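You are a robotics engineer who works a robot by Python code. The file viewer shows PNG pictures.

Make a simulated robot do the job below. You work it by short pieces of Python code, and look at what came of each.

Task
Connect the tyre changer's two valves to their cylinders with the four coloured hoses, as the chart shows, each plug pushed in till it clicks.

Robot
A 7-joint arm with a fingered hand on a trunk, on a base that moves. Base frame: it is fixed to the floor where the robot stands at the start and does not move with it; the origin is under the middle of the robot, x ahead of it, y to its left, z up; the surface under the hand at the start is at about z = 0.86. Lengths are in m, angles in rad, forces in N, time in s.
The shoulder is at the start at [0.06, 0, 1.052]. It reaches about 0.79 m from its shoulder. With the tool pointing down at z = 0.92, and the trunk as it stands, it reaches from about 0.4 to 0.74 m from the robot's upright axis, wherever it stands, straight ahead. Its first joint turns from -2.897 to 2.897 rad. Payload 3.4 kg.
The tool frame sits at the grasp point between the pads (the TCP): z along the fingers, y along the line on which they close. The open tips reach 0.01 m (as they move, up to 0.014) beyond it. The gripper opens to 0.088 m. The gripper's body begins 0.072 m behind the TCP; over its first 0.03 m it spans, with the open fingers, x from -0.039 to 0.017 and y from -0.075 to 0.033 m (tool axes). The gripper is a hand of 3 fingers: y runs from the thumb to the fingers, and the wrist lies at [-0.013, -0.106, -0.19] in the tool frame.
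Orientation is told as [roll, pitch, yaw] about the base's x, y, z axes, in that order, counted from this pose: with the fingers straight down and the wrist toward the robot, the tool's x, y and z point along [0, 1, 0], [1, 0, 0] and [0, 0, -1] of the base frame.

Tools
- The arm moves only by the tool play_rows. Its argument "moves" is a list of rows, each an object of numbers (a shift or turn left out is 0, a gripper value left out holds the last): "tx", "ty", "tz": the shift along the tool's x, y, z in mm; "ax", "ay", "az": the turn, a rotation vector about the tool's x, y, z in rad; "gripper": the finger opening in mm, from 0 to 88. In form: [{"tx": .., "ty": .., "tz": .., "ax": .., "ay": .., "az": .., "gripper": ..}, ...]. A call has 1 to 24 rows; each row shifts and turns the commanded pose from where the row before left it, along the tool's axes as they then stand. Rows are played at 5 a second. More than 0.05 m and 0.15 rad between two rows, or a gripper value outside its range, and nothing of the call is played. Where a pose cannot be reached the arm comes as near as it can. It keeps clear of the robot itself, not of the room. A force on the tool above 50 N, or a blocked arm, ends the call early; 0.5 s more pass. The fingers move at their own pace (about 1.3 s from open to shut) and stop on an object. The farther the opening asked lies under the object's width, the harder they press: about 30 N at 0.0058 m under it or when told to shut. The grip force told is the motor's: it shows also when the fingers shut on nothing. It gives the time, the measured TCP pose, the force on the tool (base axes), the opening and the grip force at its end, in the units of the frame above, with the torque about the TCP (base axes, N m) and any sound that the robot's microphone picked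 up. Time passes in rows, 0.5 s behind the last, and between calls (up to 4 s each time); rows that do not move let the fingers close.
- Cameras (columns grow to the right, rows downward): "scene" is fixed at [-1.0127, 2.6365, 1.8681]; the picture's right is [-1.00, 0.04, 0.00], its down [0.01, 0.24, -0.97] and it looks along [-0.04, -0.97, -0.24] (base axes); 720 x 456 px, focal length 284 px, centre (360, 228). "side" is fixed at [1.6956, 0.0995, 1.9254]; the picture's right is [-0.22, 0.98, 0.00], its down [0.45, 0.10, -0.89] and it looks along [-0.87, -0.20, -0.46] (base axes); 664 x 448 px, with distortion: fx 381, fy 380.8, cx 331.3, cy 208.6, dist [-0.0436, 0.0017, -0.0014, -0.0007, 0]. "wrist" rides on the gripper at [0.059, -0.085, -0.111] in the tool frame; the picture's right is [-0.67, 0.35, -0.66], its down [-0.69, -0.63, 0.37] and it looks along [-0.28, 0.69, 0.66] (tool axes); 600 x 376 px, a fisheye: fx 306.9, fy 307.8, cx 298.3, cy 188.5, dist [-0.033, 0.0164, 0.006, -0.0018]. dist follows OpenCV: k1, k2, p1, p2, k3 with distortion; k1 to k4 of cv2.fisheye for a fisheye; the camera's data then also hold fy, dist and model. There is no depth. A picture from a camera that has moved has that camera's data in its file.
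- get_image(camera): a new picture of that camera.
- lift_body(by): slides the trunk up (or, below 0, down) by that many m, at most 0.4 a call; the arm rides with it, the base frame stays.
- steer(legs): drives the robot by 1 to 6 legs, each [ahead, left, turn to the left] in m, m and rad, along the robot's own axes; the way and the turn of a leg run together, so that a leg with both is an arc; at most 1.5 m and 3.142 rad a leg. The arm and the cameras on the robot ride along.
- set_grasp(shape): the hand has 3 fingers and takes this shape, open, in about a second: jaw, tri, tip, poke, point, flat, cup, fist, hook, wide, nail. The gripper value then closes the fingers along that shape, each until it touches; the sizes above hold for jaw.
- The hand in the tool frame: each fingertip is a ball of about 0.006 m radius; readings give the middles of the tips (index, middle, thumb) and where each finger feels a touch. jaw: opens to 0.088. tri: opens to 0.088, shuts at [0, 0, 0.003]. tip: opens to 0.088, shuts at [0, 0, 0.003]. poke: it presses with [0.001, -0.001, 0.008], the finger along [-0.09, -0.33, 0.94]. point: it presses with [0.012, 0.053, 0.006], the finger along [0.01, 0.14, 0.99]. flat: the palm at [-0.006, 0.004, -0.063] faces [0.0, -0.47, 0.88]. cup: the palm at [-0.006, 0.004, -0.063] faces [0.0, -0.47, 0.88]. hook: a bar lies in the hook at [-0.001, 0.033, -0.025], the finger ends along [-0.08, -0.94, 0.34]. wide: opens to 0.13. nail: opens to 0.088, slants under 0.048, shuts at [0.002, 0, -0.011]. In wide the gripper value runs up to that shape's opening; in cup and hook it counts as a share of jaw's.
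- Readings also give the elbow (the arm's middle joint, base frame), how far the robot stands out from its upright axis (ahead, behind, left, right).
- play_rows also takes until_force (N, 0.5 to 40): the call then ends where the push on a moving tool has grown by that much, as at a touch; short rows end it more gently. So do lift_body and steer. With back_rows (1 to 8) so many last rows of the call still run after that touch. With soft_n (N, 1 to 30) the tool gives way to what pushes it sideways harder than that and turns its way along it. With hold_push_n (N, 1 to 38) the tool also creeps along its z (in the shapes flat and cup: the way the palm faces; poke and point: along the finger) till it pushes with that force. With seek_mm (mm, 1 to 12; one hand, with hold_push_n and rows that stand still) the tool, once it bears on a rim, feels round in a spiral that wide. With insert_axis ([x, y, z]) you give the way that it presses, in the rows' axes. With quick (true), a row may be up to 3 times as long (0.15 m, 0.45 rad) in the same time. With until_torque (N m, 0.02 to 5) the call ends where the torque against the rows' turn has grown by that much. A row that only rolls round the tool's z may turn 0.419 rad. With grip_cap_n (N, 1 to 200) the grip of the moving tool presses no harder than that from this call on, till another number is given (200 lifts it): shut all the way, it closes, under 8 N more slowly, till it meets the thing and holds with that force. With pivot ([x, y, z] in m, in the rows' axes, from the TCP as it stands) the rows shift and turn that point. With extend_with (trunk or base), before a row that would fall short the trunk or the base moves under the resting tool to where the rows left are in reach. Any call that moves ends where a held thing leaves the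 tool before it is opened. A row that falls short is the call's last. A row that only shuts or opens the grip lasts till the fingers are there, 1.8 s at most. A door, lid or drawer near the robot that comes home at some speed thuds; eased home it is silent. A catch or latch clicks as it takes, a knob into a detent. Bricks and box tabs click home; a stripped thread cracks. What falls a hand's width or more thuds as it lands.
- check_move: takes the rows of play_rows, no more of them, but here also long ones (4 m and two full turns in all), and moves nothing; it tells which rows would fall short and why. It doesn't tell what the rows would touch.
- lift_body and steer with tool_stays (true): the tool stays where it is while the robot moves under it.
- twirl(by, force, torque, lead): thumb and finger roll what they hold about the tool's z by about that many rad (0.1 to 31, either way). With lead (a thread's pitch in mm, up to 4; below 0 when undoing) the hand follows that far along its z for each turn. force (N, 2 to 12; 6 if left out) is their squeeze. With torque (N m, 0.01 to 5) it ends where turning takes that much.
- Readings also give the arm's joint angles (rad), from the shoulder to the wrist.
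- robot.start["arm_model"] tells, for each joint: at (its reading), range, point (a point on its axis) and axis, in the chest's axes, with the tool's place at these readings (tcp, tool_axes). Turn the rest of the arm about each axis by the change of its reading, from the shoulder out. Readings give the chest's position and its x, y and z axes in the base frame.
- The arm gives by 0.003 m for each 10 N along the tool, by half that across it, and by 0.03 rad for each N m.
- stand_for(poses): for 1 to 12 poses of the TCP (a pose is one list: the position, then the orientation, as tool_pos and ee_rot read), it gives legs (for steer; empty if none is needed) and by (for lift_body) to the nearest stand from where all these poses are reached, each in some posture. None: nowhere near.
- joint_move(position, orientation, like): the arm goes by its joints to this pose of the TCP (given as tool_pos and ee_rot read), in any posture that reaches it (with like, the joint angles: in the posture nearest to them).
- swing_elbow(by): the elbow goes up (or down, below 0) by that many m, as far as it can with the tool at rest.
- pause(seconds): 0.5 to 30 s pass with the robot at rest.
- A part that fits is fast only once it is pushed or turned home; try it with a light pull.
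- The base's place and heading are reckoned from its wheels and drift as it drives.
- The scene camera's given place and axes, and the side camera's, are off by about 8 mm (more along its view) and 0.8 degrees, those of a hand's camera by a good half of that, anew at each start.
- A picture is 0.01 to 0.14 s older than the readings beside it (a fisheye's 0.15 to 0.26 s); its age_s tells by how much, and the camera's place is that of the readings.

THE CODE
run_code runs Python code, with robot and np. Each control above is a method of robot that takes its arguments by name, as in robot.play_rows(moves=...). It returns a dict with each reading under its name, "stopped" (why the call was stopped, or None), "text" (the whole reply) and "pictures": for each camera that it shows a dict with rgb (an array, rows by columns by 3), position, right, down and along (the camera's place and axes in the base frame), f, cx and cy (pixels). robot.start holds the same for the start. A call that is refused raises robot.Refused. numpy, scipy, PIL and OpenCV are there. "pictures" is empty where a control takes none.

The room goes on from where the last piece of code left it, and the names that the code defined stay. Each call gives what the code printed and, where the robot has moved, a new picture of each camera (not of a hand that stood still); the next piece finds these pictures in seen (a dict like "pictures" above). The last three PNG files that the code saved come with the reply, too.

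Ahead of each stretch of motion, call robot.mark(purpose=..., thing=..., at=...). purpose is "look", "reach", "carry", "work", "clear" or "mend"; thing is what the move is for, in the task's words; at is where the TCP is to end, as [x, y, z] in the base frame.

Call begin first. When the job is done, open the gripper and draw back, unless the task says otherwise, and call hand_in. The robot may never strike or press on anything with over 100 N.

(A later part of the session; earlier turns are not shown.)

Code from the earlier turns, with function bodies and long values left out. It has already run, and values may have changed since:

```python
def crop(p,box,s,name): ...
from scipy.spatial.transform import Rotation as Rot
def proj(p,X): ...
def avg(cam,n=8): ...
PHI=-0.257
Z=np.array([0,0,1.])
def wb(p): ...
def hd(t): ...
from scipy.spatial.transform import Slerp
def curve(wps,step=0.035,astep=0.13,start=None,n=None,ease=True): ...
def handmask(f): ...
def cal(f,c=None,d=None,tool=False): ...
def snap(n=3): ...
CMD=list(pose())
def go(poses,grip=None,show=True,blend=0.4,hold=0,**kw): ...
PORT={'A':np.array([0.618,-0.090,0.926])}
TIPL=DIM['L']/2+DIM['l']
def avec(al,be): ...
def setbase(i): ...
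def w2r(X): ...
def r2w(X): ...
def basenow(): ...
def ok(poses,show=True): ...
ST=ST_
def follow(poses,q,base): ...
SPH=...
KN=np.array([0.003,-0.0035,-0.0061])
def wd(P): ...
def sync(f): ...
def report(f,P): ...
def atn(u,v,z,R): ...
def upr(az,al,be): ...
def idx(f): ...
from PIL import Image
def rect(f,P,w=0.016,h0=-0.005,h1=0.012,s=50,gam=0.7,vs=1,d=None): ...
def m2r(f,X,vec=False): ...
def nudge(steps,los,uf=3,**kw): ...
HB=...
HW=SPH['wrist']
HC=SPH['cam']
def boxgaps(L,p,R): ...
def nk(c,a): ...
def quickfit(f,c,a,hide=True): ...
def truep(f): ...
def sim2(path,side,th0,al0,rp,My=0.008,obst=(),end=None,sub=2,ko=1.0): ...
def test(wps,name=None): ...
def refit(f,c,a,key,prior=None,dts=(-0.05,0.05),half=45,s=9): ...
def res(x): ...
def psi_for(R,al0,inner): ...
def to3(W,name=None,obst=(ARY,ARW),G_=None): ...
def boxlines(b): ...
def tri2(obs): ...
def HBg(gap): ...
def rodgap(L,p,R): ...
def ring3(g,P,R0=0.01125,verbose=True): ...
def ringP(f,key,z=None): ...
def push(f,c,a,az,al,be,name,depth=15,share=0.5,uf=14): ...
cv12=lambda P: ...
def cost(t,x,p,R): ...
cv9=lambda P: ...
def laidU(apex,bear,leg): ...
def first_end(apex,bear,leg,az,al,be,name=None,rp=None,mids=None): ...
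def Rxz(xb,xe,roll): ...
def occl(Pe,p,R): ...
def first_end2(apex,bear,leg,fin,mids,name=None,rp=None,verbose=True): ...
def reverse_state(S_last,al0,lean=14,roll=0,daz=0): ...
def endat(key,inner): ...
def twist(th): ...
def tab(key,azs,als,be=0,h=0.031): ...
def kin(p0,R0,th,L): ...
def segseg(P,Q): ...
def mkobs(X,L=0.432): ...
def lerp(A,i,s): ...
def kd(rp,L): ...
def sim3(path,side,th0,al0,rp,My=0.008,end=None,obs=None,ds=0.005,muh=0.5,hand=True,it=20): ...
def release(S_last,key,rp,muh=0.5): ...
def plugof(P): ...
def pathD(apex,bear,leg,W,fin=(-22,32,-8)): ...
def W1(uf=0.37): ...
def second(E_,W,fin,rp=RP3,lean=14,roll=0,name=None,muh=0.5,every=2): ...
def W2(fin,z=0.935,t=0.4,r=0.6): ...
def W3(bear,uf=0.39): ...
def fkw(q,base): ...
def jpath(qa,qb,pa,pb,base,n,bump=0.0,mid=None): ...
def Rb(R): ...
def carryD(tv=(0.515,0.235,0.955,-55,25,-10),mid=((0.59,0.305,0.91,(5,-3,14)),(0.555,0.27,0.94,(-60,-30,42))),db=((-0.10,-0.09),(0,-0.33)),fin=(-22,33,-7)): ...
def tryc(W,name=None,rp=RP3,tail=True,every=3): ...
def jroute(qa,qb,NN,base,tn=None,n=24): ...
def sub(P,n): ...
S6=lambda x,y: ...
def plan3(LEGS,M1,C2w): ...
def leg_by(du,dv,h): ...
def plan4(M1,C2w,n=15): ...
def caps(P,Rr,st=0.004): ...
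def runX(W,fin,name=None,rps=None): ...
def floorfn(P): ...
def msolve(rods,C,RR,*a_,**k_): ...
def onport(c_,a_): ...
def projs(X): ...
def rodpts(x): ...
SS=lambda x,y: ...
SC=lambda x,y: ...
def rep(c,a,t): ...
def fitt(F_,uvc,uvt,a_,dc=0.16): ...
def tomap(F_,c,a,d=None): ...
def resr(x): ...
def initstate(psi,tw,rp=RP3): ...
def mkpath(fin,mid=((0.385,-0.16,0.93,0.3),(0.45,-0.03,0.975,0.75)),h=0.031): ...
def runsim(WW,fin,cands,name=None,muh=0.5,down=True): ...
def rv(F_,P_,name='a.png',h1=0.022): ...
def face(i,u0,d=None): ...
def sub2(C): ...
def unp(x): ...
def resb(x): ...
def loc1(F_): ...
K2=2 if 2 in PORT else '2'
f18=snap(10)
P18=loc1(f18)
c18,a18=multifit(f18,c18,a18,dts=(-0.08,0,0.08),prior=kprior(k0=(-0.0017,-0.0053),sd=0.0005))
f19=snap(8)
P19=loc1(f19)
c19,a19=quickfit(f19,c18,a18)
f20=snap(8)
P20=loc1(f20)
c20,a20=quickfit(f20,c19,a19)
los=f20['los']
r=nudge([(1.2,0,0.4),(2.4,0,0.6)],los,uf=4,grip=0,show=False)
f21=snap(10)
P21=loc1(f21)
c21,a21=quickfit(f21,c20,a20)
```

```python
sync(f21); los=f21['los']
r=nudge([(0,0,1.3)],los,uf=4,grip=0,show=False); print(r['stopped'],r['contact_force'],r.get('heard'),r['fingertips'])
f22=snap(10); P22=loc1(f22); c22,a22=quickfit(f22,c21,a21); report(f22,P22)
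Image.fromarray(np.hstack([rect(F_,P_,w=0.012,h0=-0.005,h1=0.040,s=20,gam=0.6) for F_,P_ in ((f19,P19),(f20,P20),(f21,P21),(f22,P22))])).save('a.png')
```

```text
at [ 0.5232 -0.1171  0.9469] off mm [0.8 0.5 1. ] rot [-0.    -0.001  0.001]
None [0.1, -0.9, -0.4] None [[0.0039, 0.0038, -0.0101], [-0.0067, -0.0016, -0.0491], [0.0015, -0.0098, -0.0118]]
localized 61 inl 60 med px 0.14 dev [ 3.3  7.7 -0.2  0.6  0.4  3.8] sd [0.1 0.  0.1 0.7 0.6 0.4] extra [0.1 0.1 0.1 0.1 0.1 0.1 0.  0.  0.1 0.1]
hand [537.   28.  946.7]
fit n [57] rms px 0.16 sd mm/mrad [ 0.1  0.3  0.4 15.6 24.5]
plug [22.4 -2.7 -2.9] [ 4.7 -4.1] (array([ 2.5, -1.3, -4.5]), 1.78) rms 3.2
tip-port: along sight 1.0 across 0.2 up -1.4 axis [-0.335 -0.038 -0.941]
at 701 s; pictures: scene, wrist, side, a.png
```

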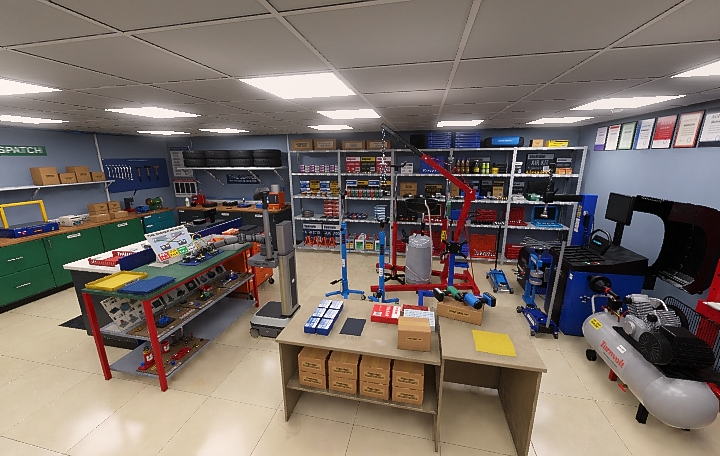

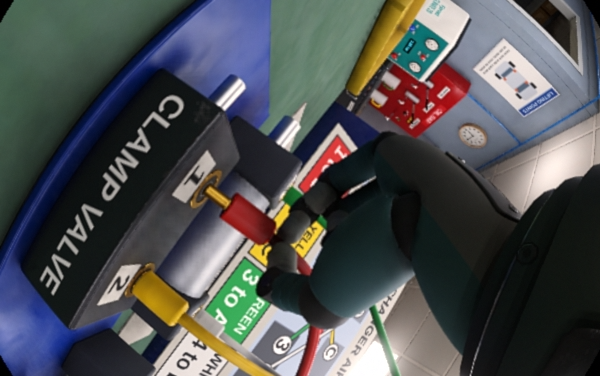

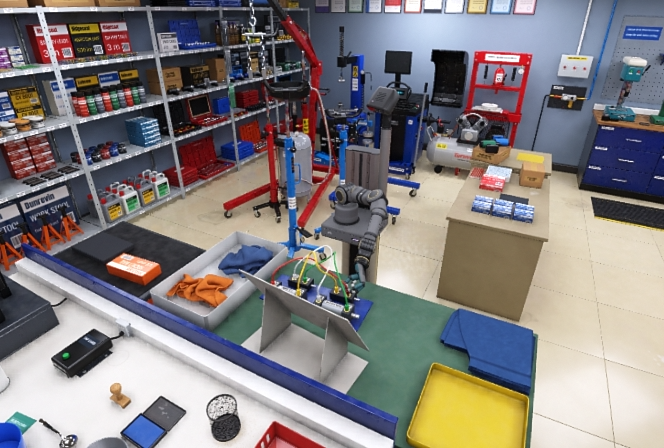

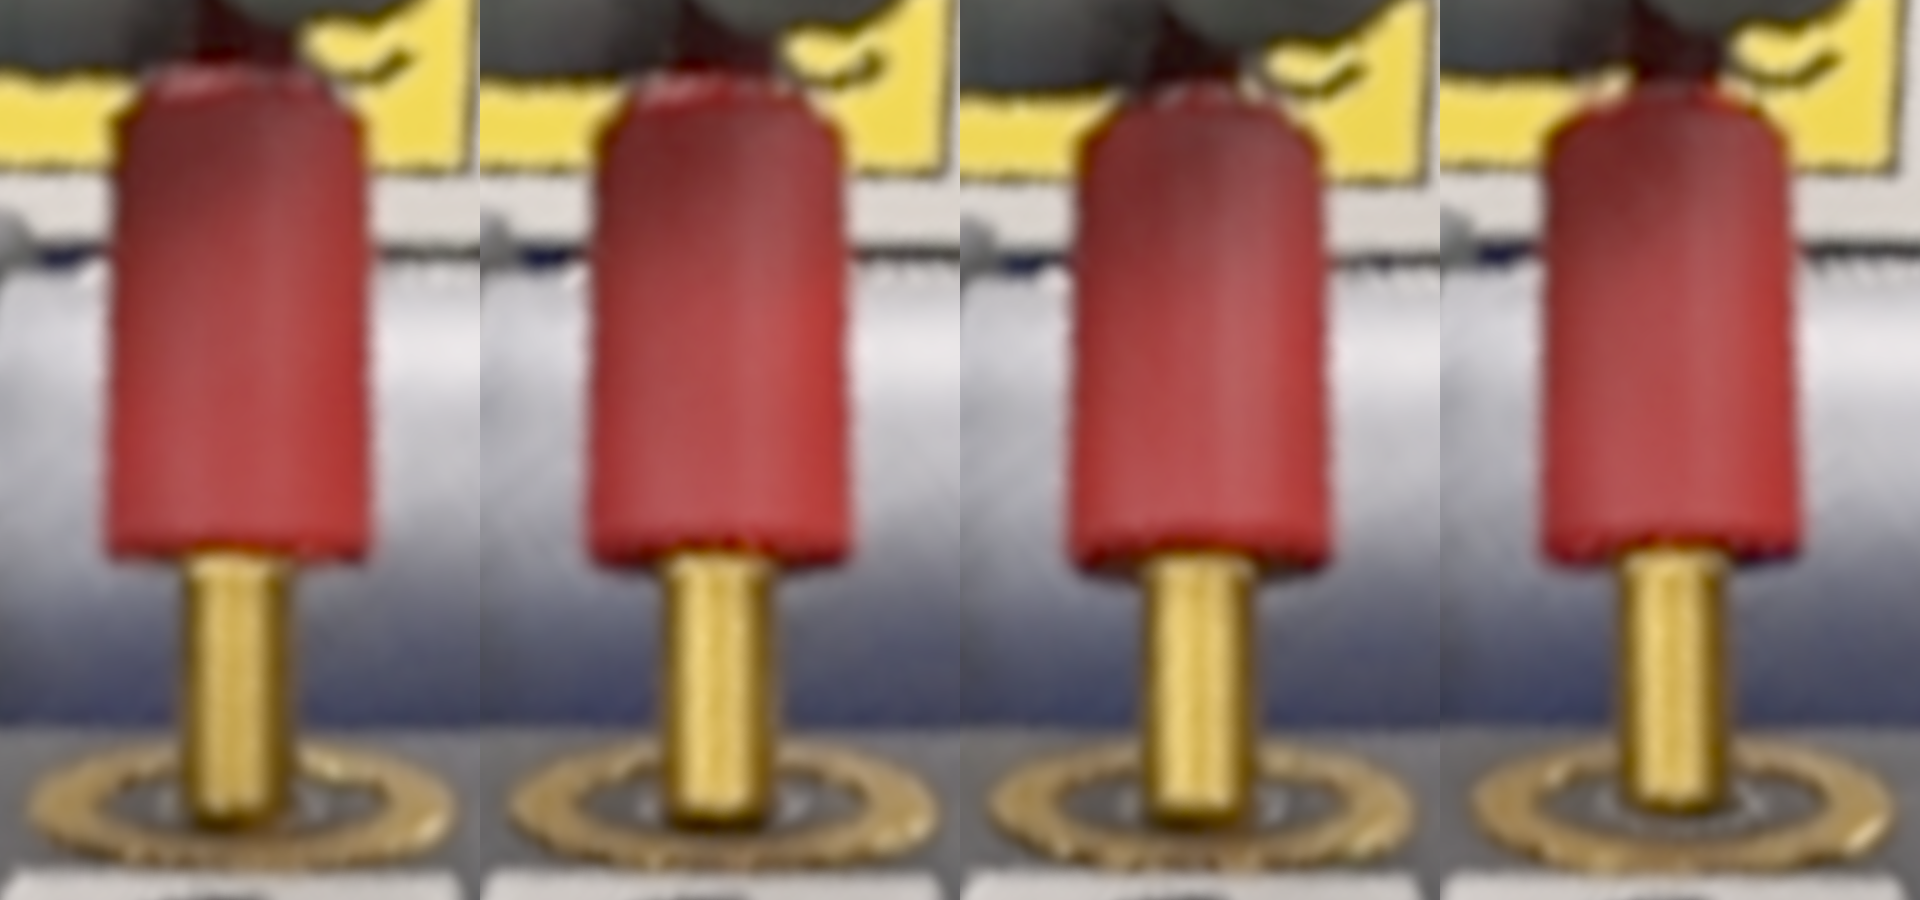

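```python
sync(f22); p,R=CMD
cX,aX=c22.copy(),a22.copy(); kX=cX+aX*(0.003-cX[0])/aX[0]; tipW=p+R@(cX+aX*TIPL); N0=p+R@kX; Ln=np.linalg.norm(N0-tipW); print(np.round(wb(N0-tipW)*1e3,1))
R1=upr(-30,10,0); slr=Slerp([0,1],Rot.from_matrix([R,R1])); PP=[]
for t,dz in ((0.03,1.8),(0.2,2.6),(0.42,3.2),(0.64,3.9),(0.85,4.8),(1,5.8),(1,7)):
    dv=(N0-tipW)*(1-t)*[1,1,0]; N=tipW+dv+Z*(np.sqrt(Ln**2-dv@dv)-dz*1e-3); R_=slr(t).as_matrix(); PP.append((N-R_@kX,R_))
good=ok(PP); print(good,[int(boxgaps(HB[2:]+HC+HW,*w).min()*1e3) for w in PP], ST['joint angles'],np.round([w[0][2]-p[2] for w in PP],4))
if good:
    robot.mark(purpose='work',thing='red hose plug into port 1',at=[float(x) for x in PP[-1][0]])
    r=go(PP,grip=0,until_force=6,show=False); print(r['stopped'],r['contact_force'],r.get('heard'),r['fingertips'])
    f23=snap(8); P23=loc1(f23); rv(f23,P23,h1=0.036); c23,a23=quickfit(f23,np.array([0.022,-0.002,-0.002]),avec(9,-1)); report(f23,P23)
```

```text
[14.9  1.7 41.9]
True [31, 31, 31, 32, 31, 25, 24] [1.958, -1.278, 2.035, 1.175, 0.916, 0.079, -1.267] [-0.0016 -0.0014 -0.001  -0.0009 -0.0013 -0.0021 -0.0033]
at [ 0.5066 -0.1151  0.9453] off mm [-1.4 -0.2  1.7] rot [ 0.    -0.001 -0.001]
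None [-1.1, -0.8, 4.9] None [[0.0039, 0.0038, -0.0101], [-0.0067, -0.0016, -0.0491], [0.0015, -0.0098, -0.0118]]
localized 197 inl 192 med px 0.16 dev [ 3.5  8.7  0.1 -0.1  1.9  4.5] sd [0.1 0.  0.  0.4 0.2 0.2] extra [0.1 0.2 0.1 0.  0.  0.  0.1 0.1 0.1 0.1]
hand [520.4  26.7 945.4]
fit n [51] rms px 0.29 sd mm/mrad [ 0.2  0.4  0.5 14.  21.8]
plug [20.2 -2.  -2.2] [ 7.7 -3.3] (array([ 2.5, -1. , -4.6]), 2.05) rms 3.6
tip-port: along sight -3.0 across -0.1 up -4.2 axis [-0.062 -0.029 -0.998]
at 703 s; pictures: scene, wrist, side, a.png
```

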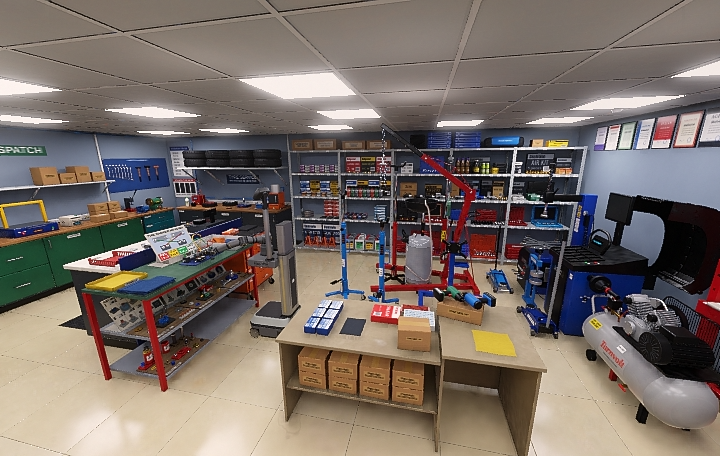

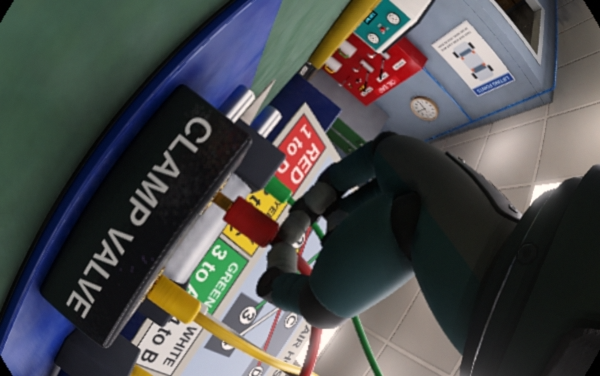

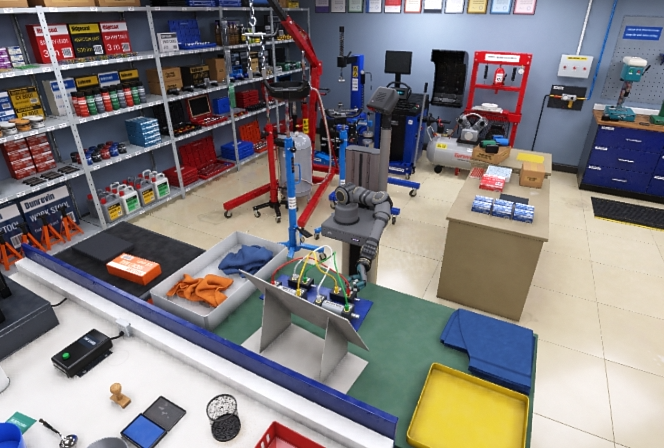

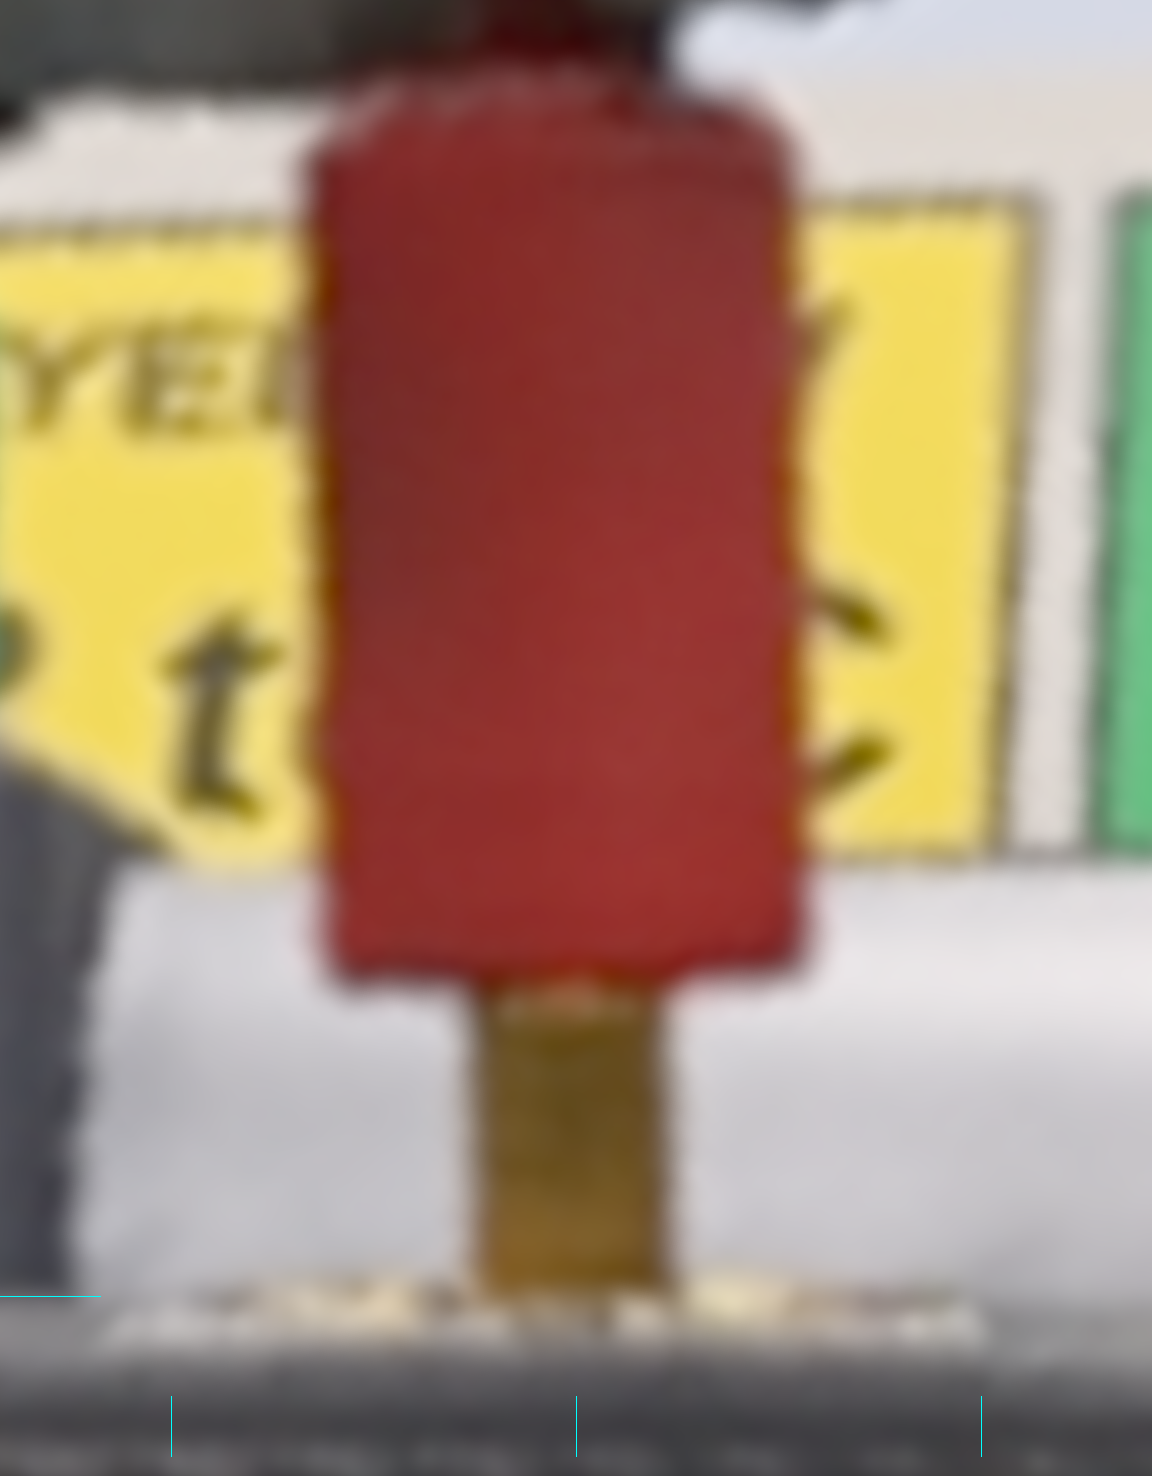

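```python
sync(f23); p,R=CMD; los=f23['los']; acr=np.cross(Z,los)
PP=[(p+(los*0.0005-acr*0.0008)*t-Z*dz*1e-3,R) for t,dz in ((0.6,1.5),(1,3.5),(1,6),(1,8.5),(1,10.5),(1,12.5),(1,14))]
print(ok(PP),int(boxgaps(HC+HW+SPH['body'],*PP[-1]).min()*1e3))
robot.mark(purpose='work',thing='red hose plug into port 1',at=[float(x) for x in PP[-1][0]])
r=go(PP,grip=0,grip_cap_n=8,until_force=14,show=False); print(r['text'])
f24=snap(8); P24=loc1(f24); rv(f24,P24,h1=0.036)
```

```text
True 11
at [ 0.5077 -0.1158  0.9347] off mm [0.8 0.2 3.5] rot [ 0.001 -0.004  0.   ]
time_s: 705.5
tool_pos: [0.5088, -0.1156, 0.9347]
ee_rot: [-1.398, -0.004, 0.789]
contact_force: [-0.1, -1.1, 11.1]
moment: [0.06, 0.06, -0.01]
finger_gap: 0.0
grasp_force: 8.3
shape: nail
fingertips: [[0.0024, 0.0043, -0.0102], [-0.0067, -0.0016, -0.0491], [0.0015, -0.0098, -0.0118]]
touch: [[0.0079, 0.0018, -0.0078], -, -]
joint angles: [1.864, -1.339, 2.075, 1.328, 1.035, -0.279, -1.312]
elbow: [0.0133, -0.0429, 1.0938]
joints allow a turn about the tool's z of: [0.873, -1.222]
trunk travel left (down, up): [-0.524, 0.066]
robot x, y, heading: [-0.2063, -0.2292, -0.263]
stands out: [0.667, 0.276, 0.363, 0.279]
chest position: [-0.2079, -0.2279, 1.0475]
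chest axes: [[0.9658, -0.2592, 0.0011], [0.2592, 0.9658, -0.0008], [-0.0009, 0.0011, 1.0]]
heard: snap
localized 130 inl 125 med px 0.13 dev [ 3.7  8.4  0.7 -0.1  2.3  3.6] sd [0.1 0.  0.  0.4 0.3 0.3] extra [0.1 0.2 0.  0.1 0.  0.1 0.1 0.1 0.  0.1]
hand [522.   26.1 935.4]
at 705 s; pictures: scene, wrist, side, a.png
```

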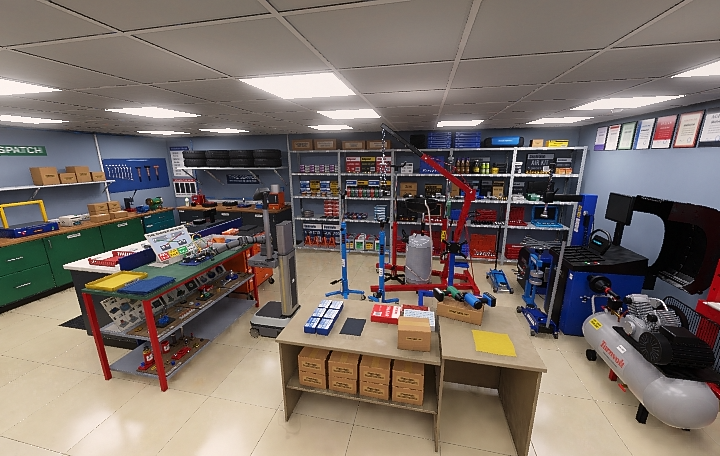

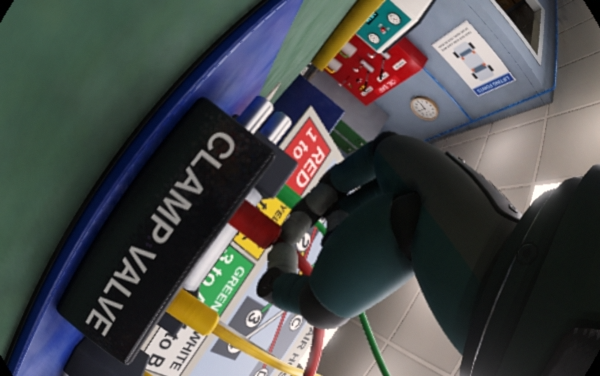

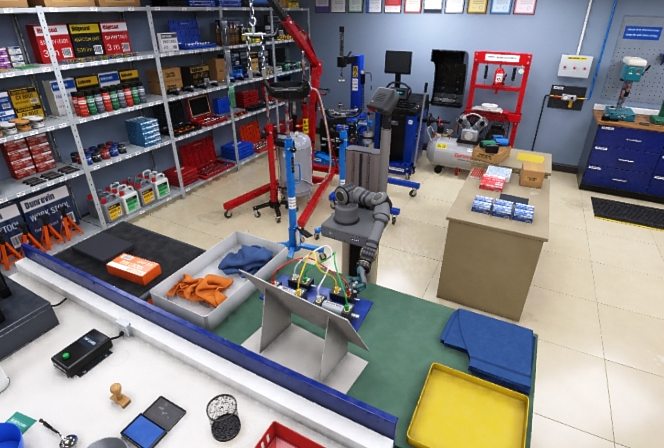

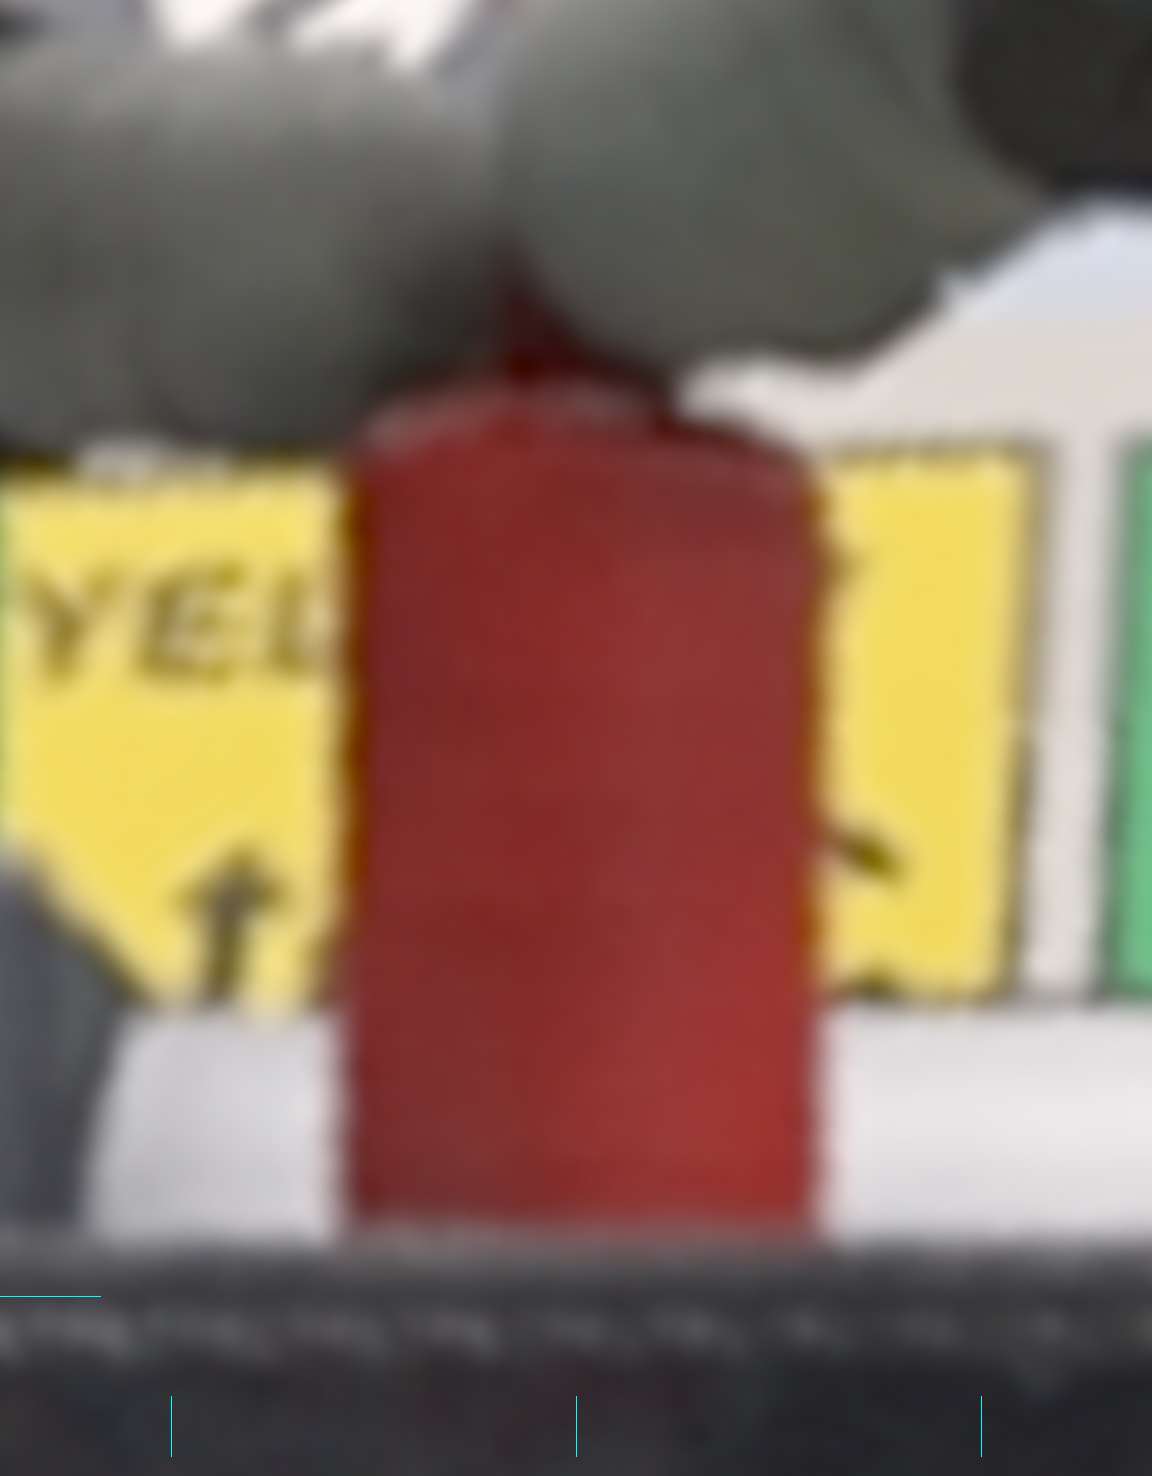

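```python
p,R=CMD; robot.mark(purpose='work',thing='light pull on the red plug in port 1',at=[float(x) for x in p+Z*0.0095])
r=go([(p+Z*0.0095*t,R) for t in (0.45,0.75,1)],hold=2,grip=0,grip_cap_n=10,blend=0,show=False); print(r['stopped'],r['contact_force'],r.get('heard'),r['fingertips'],r.get('touch'))
f25=snap(8); P25=loc1(f25)
Image.fromarray(np.hstack([rect(f24,P24,w=0.014,h0=-0.005,h1=0.040,s=20,gam=0.6),rect(f25,P25,w=0.014,h0=-0.005,h1=0.040,s=20,gam=0.6),rect(f25,m2r(f25,PORT[K2]),w=0.014,h0=-0.005,h1=0.040,s=20,gam=0.6)])).save('a.png')
s=avg('side',8); crop(s,(240,205,400,310),10,'b.png')
```

```text
at [ 0.508  -0.1155  0.9384] off mm [ 1.1  0.6 -2.4] rot [ 0.001  0.003 -0.001]
None [0.2, -0.4, -1.4] None [[0.0024, 0.0043, -0.0102], [-0.0072, -0.0019, -0.0477], [0.0015, -0.0098, -0.0118]] None
localized 160 inl 154 med px 0.15 dev [ 3.6  7.8  0.4 -1.3  1.5  3.7] sd [0.1 0.  0.  0.4 0.3 0.2] extra [0.1 0.2 0.1 0.  0.1 0.1 0.1 0.1 0.1 0.1]
hand [522.2  25.9 938.8]
at 707 s; pictures: scene, wrist, side, a.png, b.png
```

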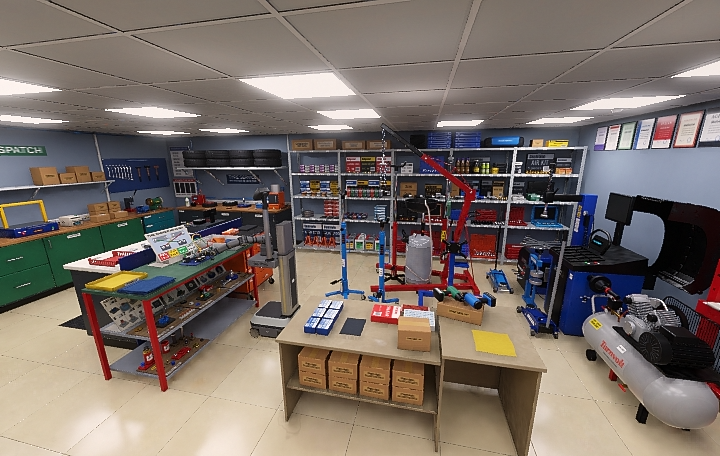

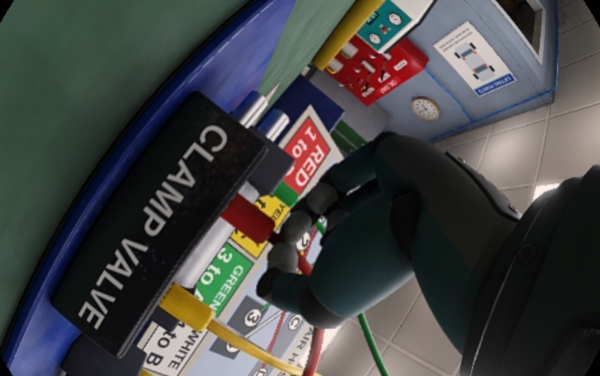

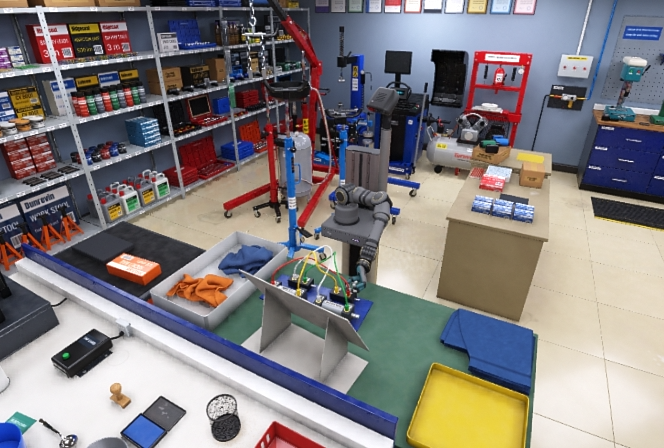

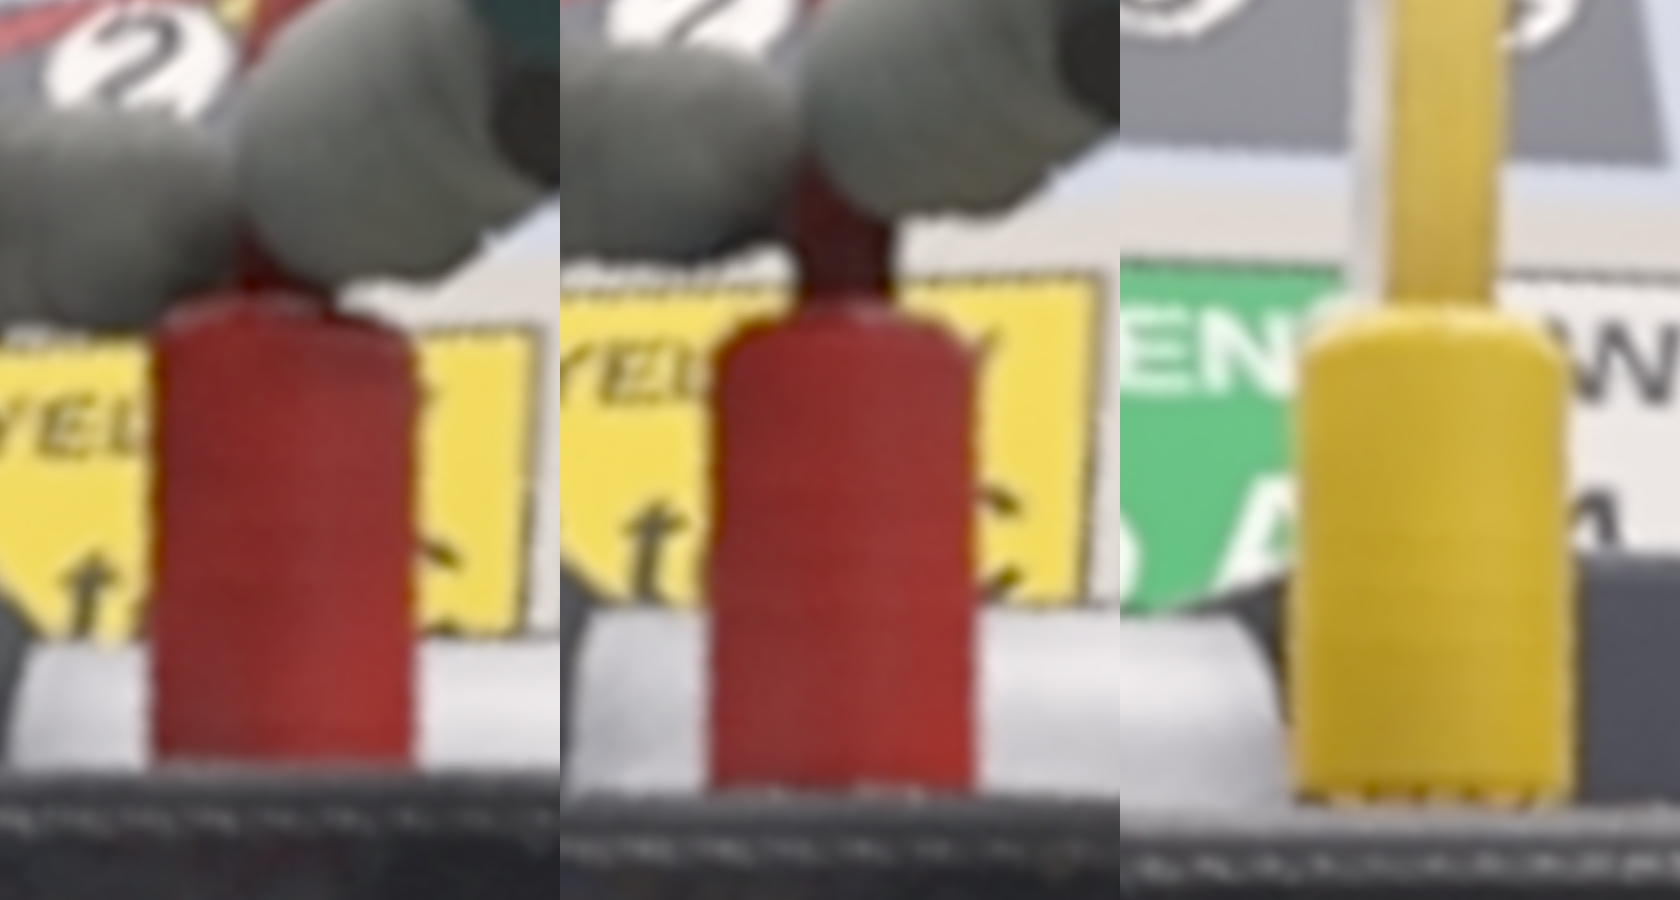

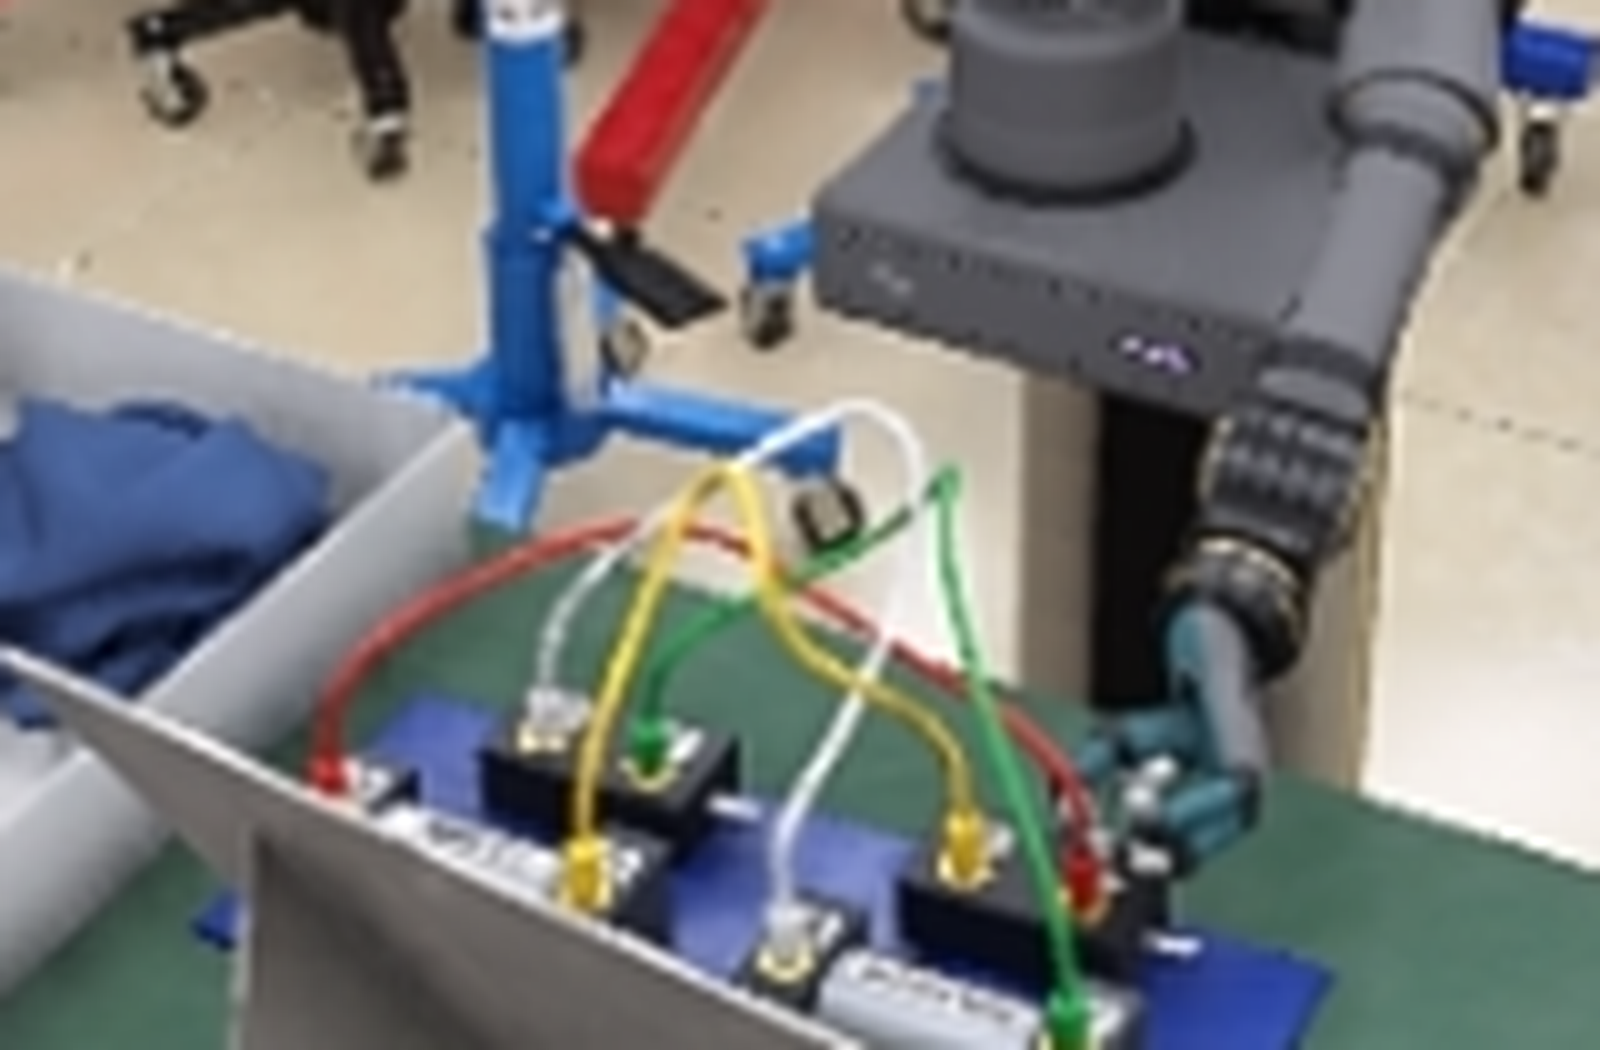

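```python
p,R=CMD
r=go([(p+Z*0.0033*t,R) for t in (0.5,1)],hold=2,grip=0,blend=0,show=False); print(r['stopped'],r['contact_force'],r.get('heard'),r['fingertips'],r.get('touch'))
f26=snap(8); P26=loc1(f26)
Image.fromarray(np.hstack([rect(f25,P25,w=0.014,h0=-0.005,h1=0.040,s=20,gam=0.6),rect(f26,P26,w=0.014,h0=-0.005,h1=0.040,s=20,gam=0.6),rect(f26,m2r(f26,PORT[K2]),w=0.014,h0=-0.005,h1=0.040,s=20,gam=0.6)])).save('a.png')
```

```text
at [ 0.5086 -0.1166  0.9406] off mm [ 1.7 -0.6 -3.5] rot [ 0.002  0.005 -0.002]
None [1.6, -0.5, -7.7] None [[0.0024, 0.0043, -0.0102], [-0.0072, -0.0014, -0.0494], [0.0015, -0.0098, -0.0118]] None
localized 163 inl 159 med px 0.14 dev [ 2.9  8.3 -0.5 -3.   1.1  5.6] sd [0.1 0.  0.  0.4 0.3 0.2] extra [0.1 0.2 0.1 0.  0.  0.  0.1 0.1 0.1 0.1]
hand [522.3  25.3 940.1]
at 708 s; pictures: scene, wrist, side, a.png
```

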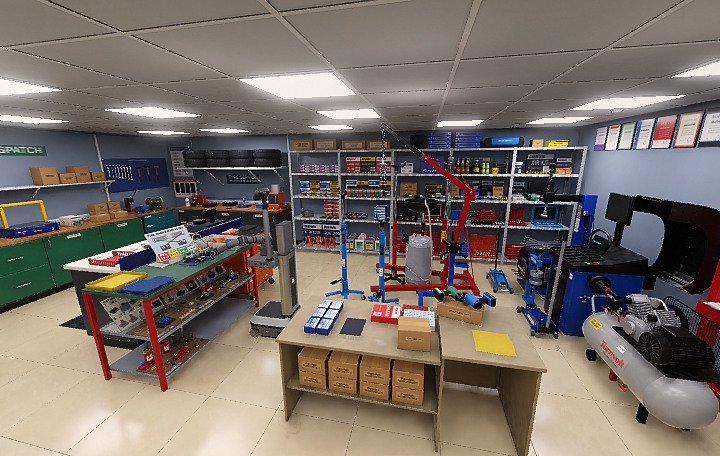

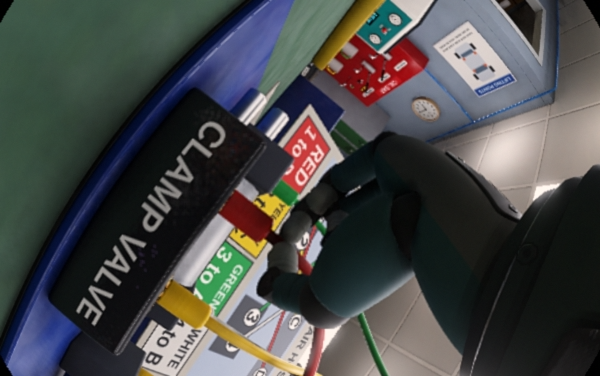

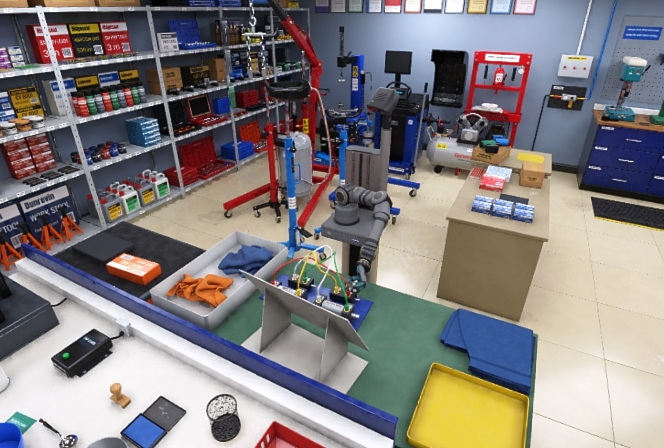

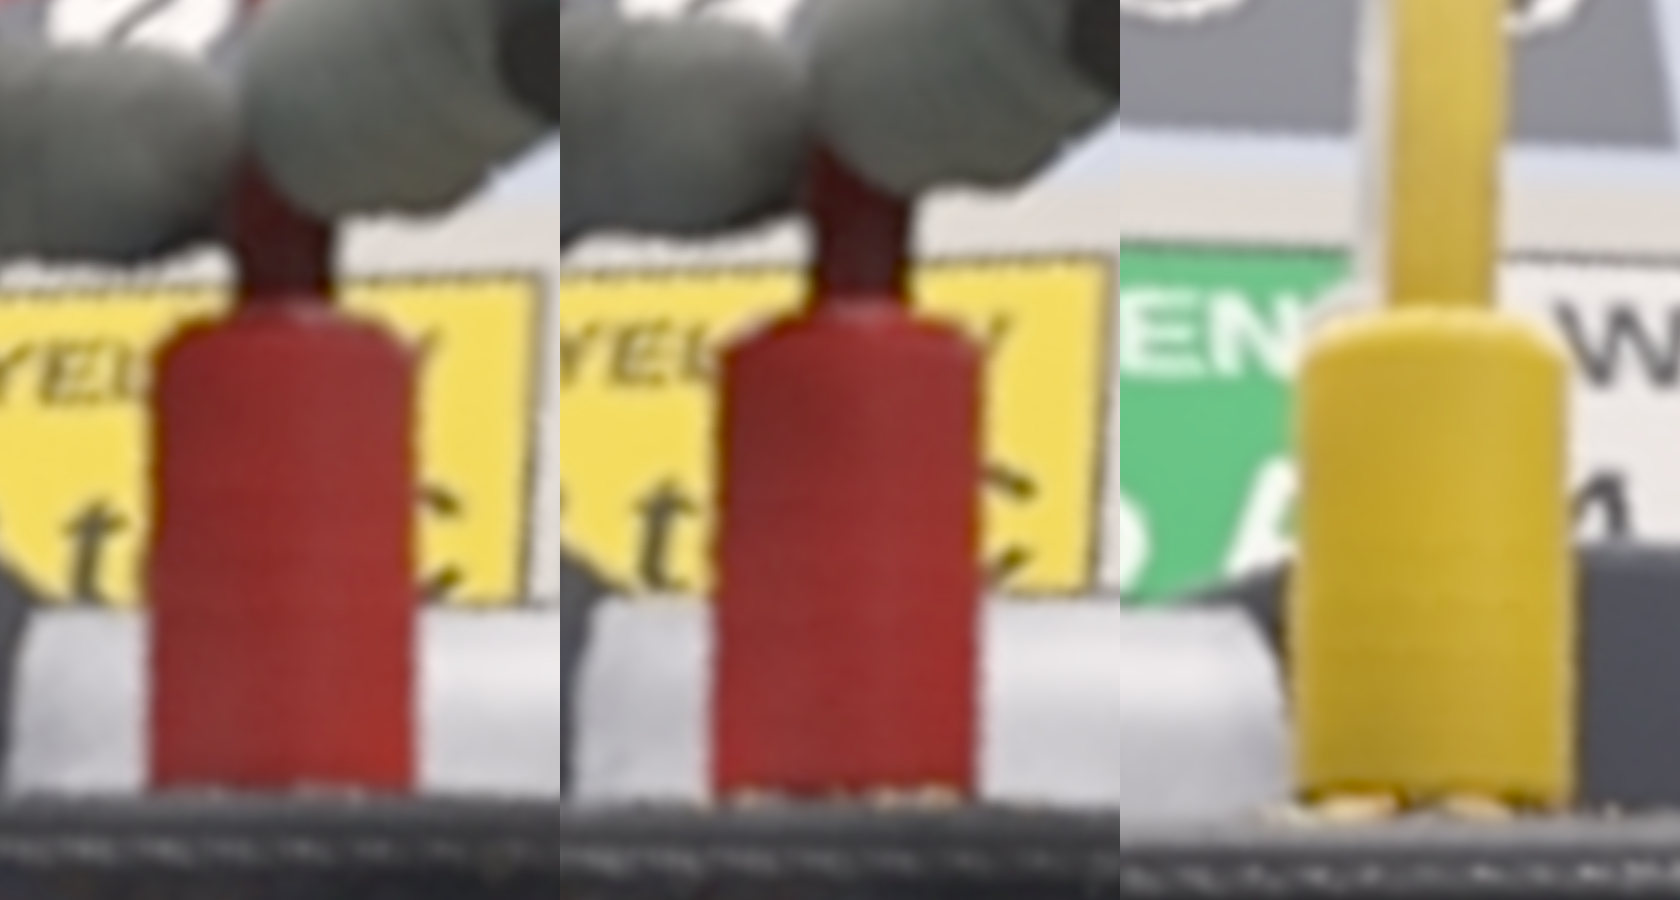

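```python
setbase(idx(f26)); p,R=CMD; hm=handmask(f26); N0=wb(r2w(p+R@KN)); print(N0)
def vis(pp,RR):
    g_=cal(dict(f26,tp=pp,tR=RR)); o=[]
    for k,X in PORT.items():
        uv=proj(g_,w2r(X)+Z*0.008); o.append(str(k) if 8<uv[0]<592 and 8<uv[1]<368 and hm[int(uv[1]),int(uv[0])] else '-')
    return ''.join(o)
for (u,v,z) in ((0.39,0.06,0.97),(0.37,0.03,0.99),(0.36,0.0,1.0),(0.38,0.08,1.0)):
    for az in (-30,-45,-60):
        print((u,v,z),az,[ (al,vis(*atn(u,v,z,upr(az,al,0))),wd([atn(u,v,z,upr(az,al,0))])[0]) for al in (10,20,30)])
```

```text
[0.51307759 0.02559567 0.94218774]
(0.39, 0.06, 0.97) -30 [(10, 'ABC-12--', 421), (20, 'ABC-12--', 422), (30, '----12--', 426)]
(0.39, 0.06, 0.97) -45 [(10, 'ABCD1234', 468), (20, 'ABCD123-', 465), (30, '----12--', 464)]
(0.39, 0.06, 0.97) -60 [(10, 'ABCD1234', 520), (20, 'ABCD1234', 515), (30, 'A---1234', 509)]
(0.37, 0.03, 0.99) -30 [(10, 'ABCD123-', 385), (20, 'ABC-123-', 387), (30, 'ABC-12--', 393)]
(0.37, 0.03, 0.99) -45 [(10, 'ABCD1234', 431), (20, 'ABCD1234', 430), (30, 'ABCD123-', 430)]
(0.37, 0.03, 0.99) -60 [(10, 'ABCD1234', 483), (20, 'ABCD1234', 479), (30, 'A--D1234', 475)]
(0.36, 0.0, 1.0) -30 [(10, 'ABCD1234', 355), (20, 'ABC-123-', 358), (30, 'ABC-123-', 366)]
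(0.36, 0.0, 1.0) -45 [(10, 'ABCD1234', 401), (20, 'ABCD1234', 400), (30, 'ABCD1234', 402)]
(0.36, 0.0, 1.0) -60 [(10, 'ABCD1234', 453), (20, 'ABCD1234', 449), (30, 'ABCD1234', 446)]
(0.38, 0.08, 1.0) -30 [(10, 'ABC-12--', 430), (20, 'ABC-12--', 432), (30, 'AB--12--', 438)]
(0.38, 0.08, 1.0) -45 [(10, 'ABCD1234', 478), (20, 'ABCD123-', 477), (30, 'ABC-12--', 477)]
(0.38, 0.08, 1.0) -60 [(10, 'ABCD1234', 531), (20, 'ABCD1234', 527), (30, 'ABC-1234', 522)]
at 708 s; pictures: none, as the robot has not moved
```

```python
p,R=CMD; back=-hd(PHI+np.radians(-30)); p0=p-Z*0.005
E=atn(0.365,0.025,0.99,upr(-42,10,0))
robot.mark(purpose='clear',thing='red hose, plugged into port 1',at=[float(x) for x in E[0]])
P2=curve([(p0+back*0.012+Z*0.001,R),(p0+back*0.045+Z*0.004,R),E],start=(p0,R),step=0.022,astep=0.1)
PP=[(p0,R),(p0,R),(p0,R)]+P2; gr=[0,12,19]+[19,19,22]+list(np.linspace(30,70,len(P2)-3))
good=ok(PP); print(len(PP),good,wd(PP),[int(boxgaps(HC+HW+SPH['body'],*w).min()*1e3) for w in PP],[np.round(wb(r2w(w[0]+w[1]@KN)),3).tolist() for w in P2])
Q=follow(P2,np.array(ST['joint angles']),basenow()); print(np.round(Q,2))
```

```text
12 True [489, 489, 489, 485, 480, 469, 458, 448, 438, 428, 419, 414] [19, 19, 19, 20, 23, 34, 51, 71, 91, 111, 126, 133] [[0.504, 0.031, 0.938], [0.487, 0.043, 0.94], [0.467, 0.047, 0.942], [0.447, 0.044, 0.948], [0.428, 0.04, 0.956], [0.41, 0.036, 0.965], [0.391, 0.032, 0.974], [0.374, 0.027, 0.985], [0.365, 0.025, 0.99]]
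[[ 1.81 -1.32  2.06  1.37  1.05 -0.27 -1.32]
 [ 1.74 -1.34  2.02  1.41  1.15 -0.25 -1.38]
 [ 1.65 -1.35  1.98  1.47  1.27 -0.23 -1.44]
 [ 1.57 -1.36  1.93  1.54  1.53 -0.21 -1.65]
 [ 1.51 -1.29  1.96  1.6   1.68 -0.26 -1.84]
 [ 1.47 -1.21  1.99  1.65  1.76 -0.33 -1.97]
 [ 1.42 -1.13  2.02  1.71  1.81 -0.39 -2.06]
 [ 1.38 -1.06  2.03  1.75  1.86 -0.46 -2.13]
 [ 1.35 -1.03  2.03  1.78  1.88 -0.49 -2.17]]
at 708 s; pictures: scene, wrist, side
```

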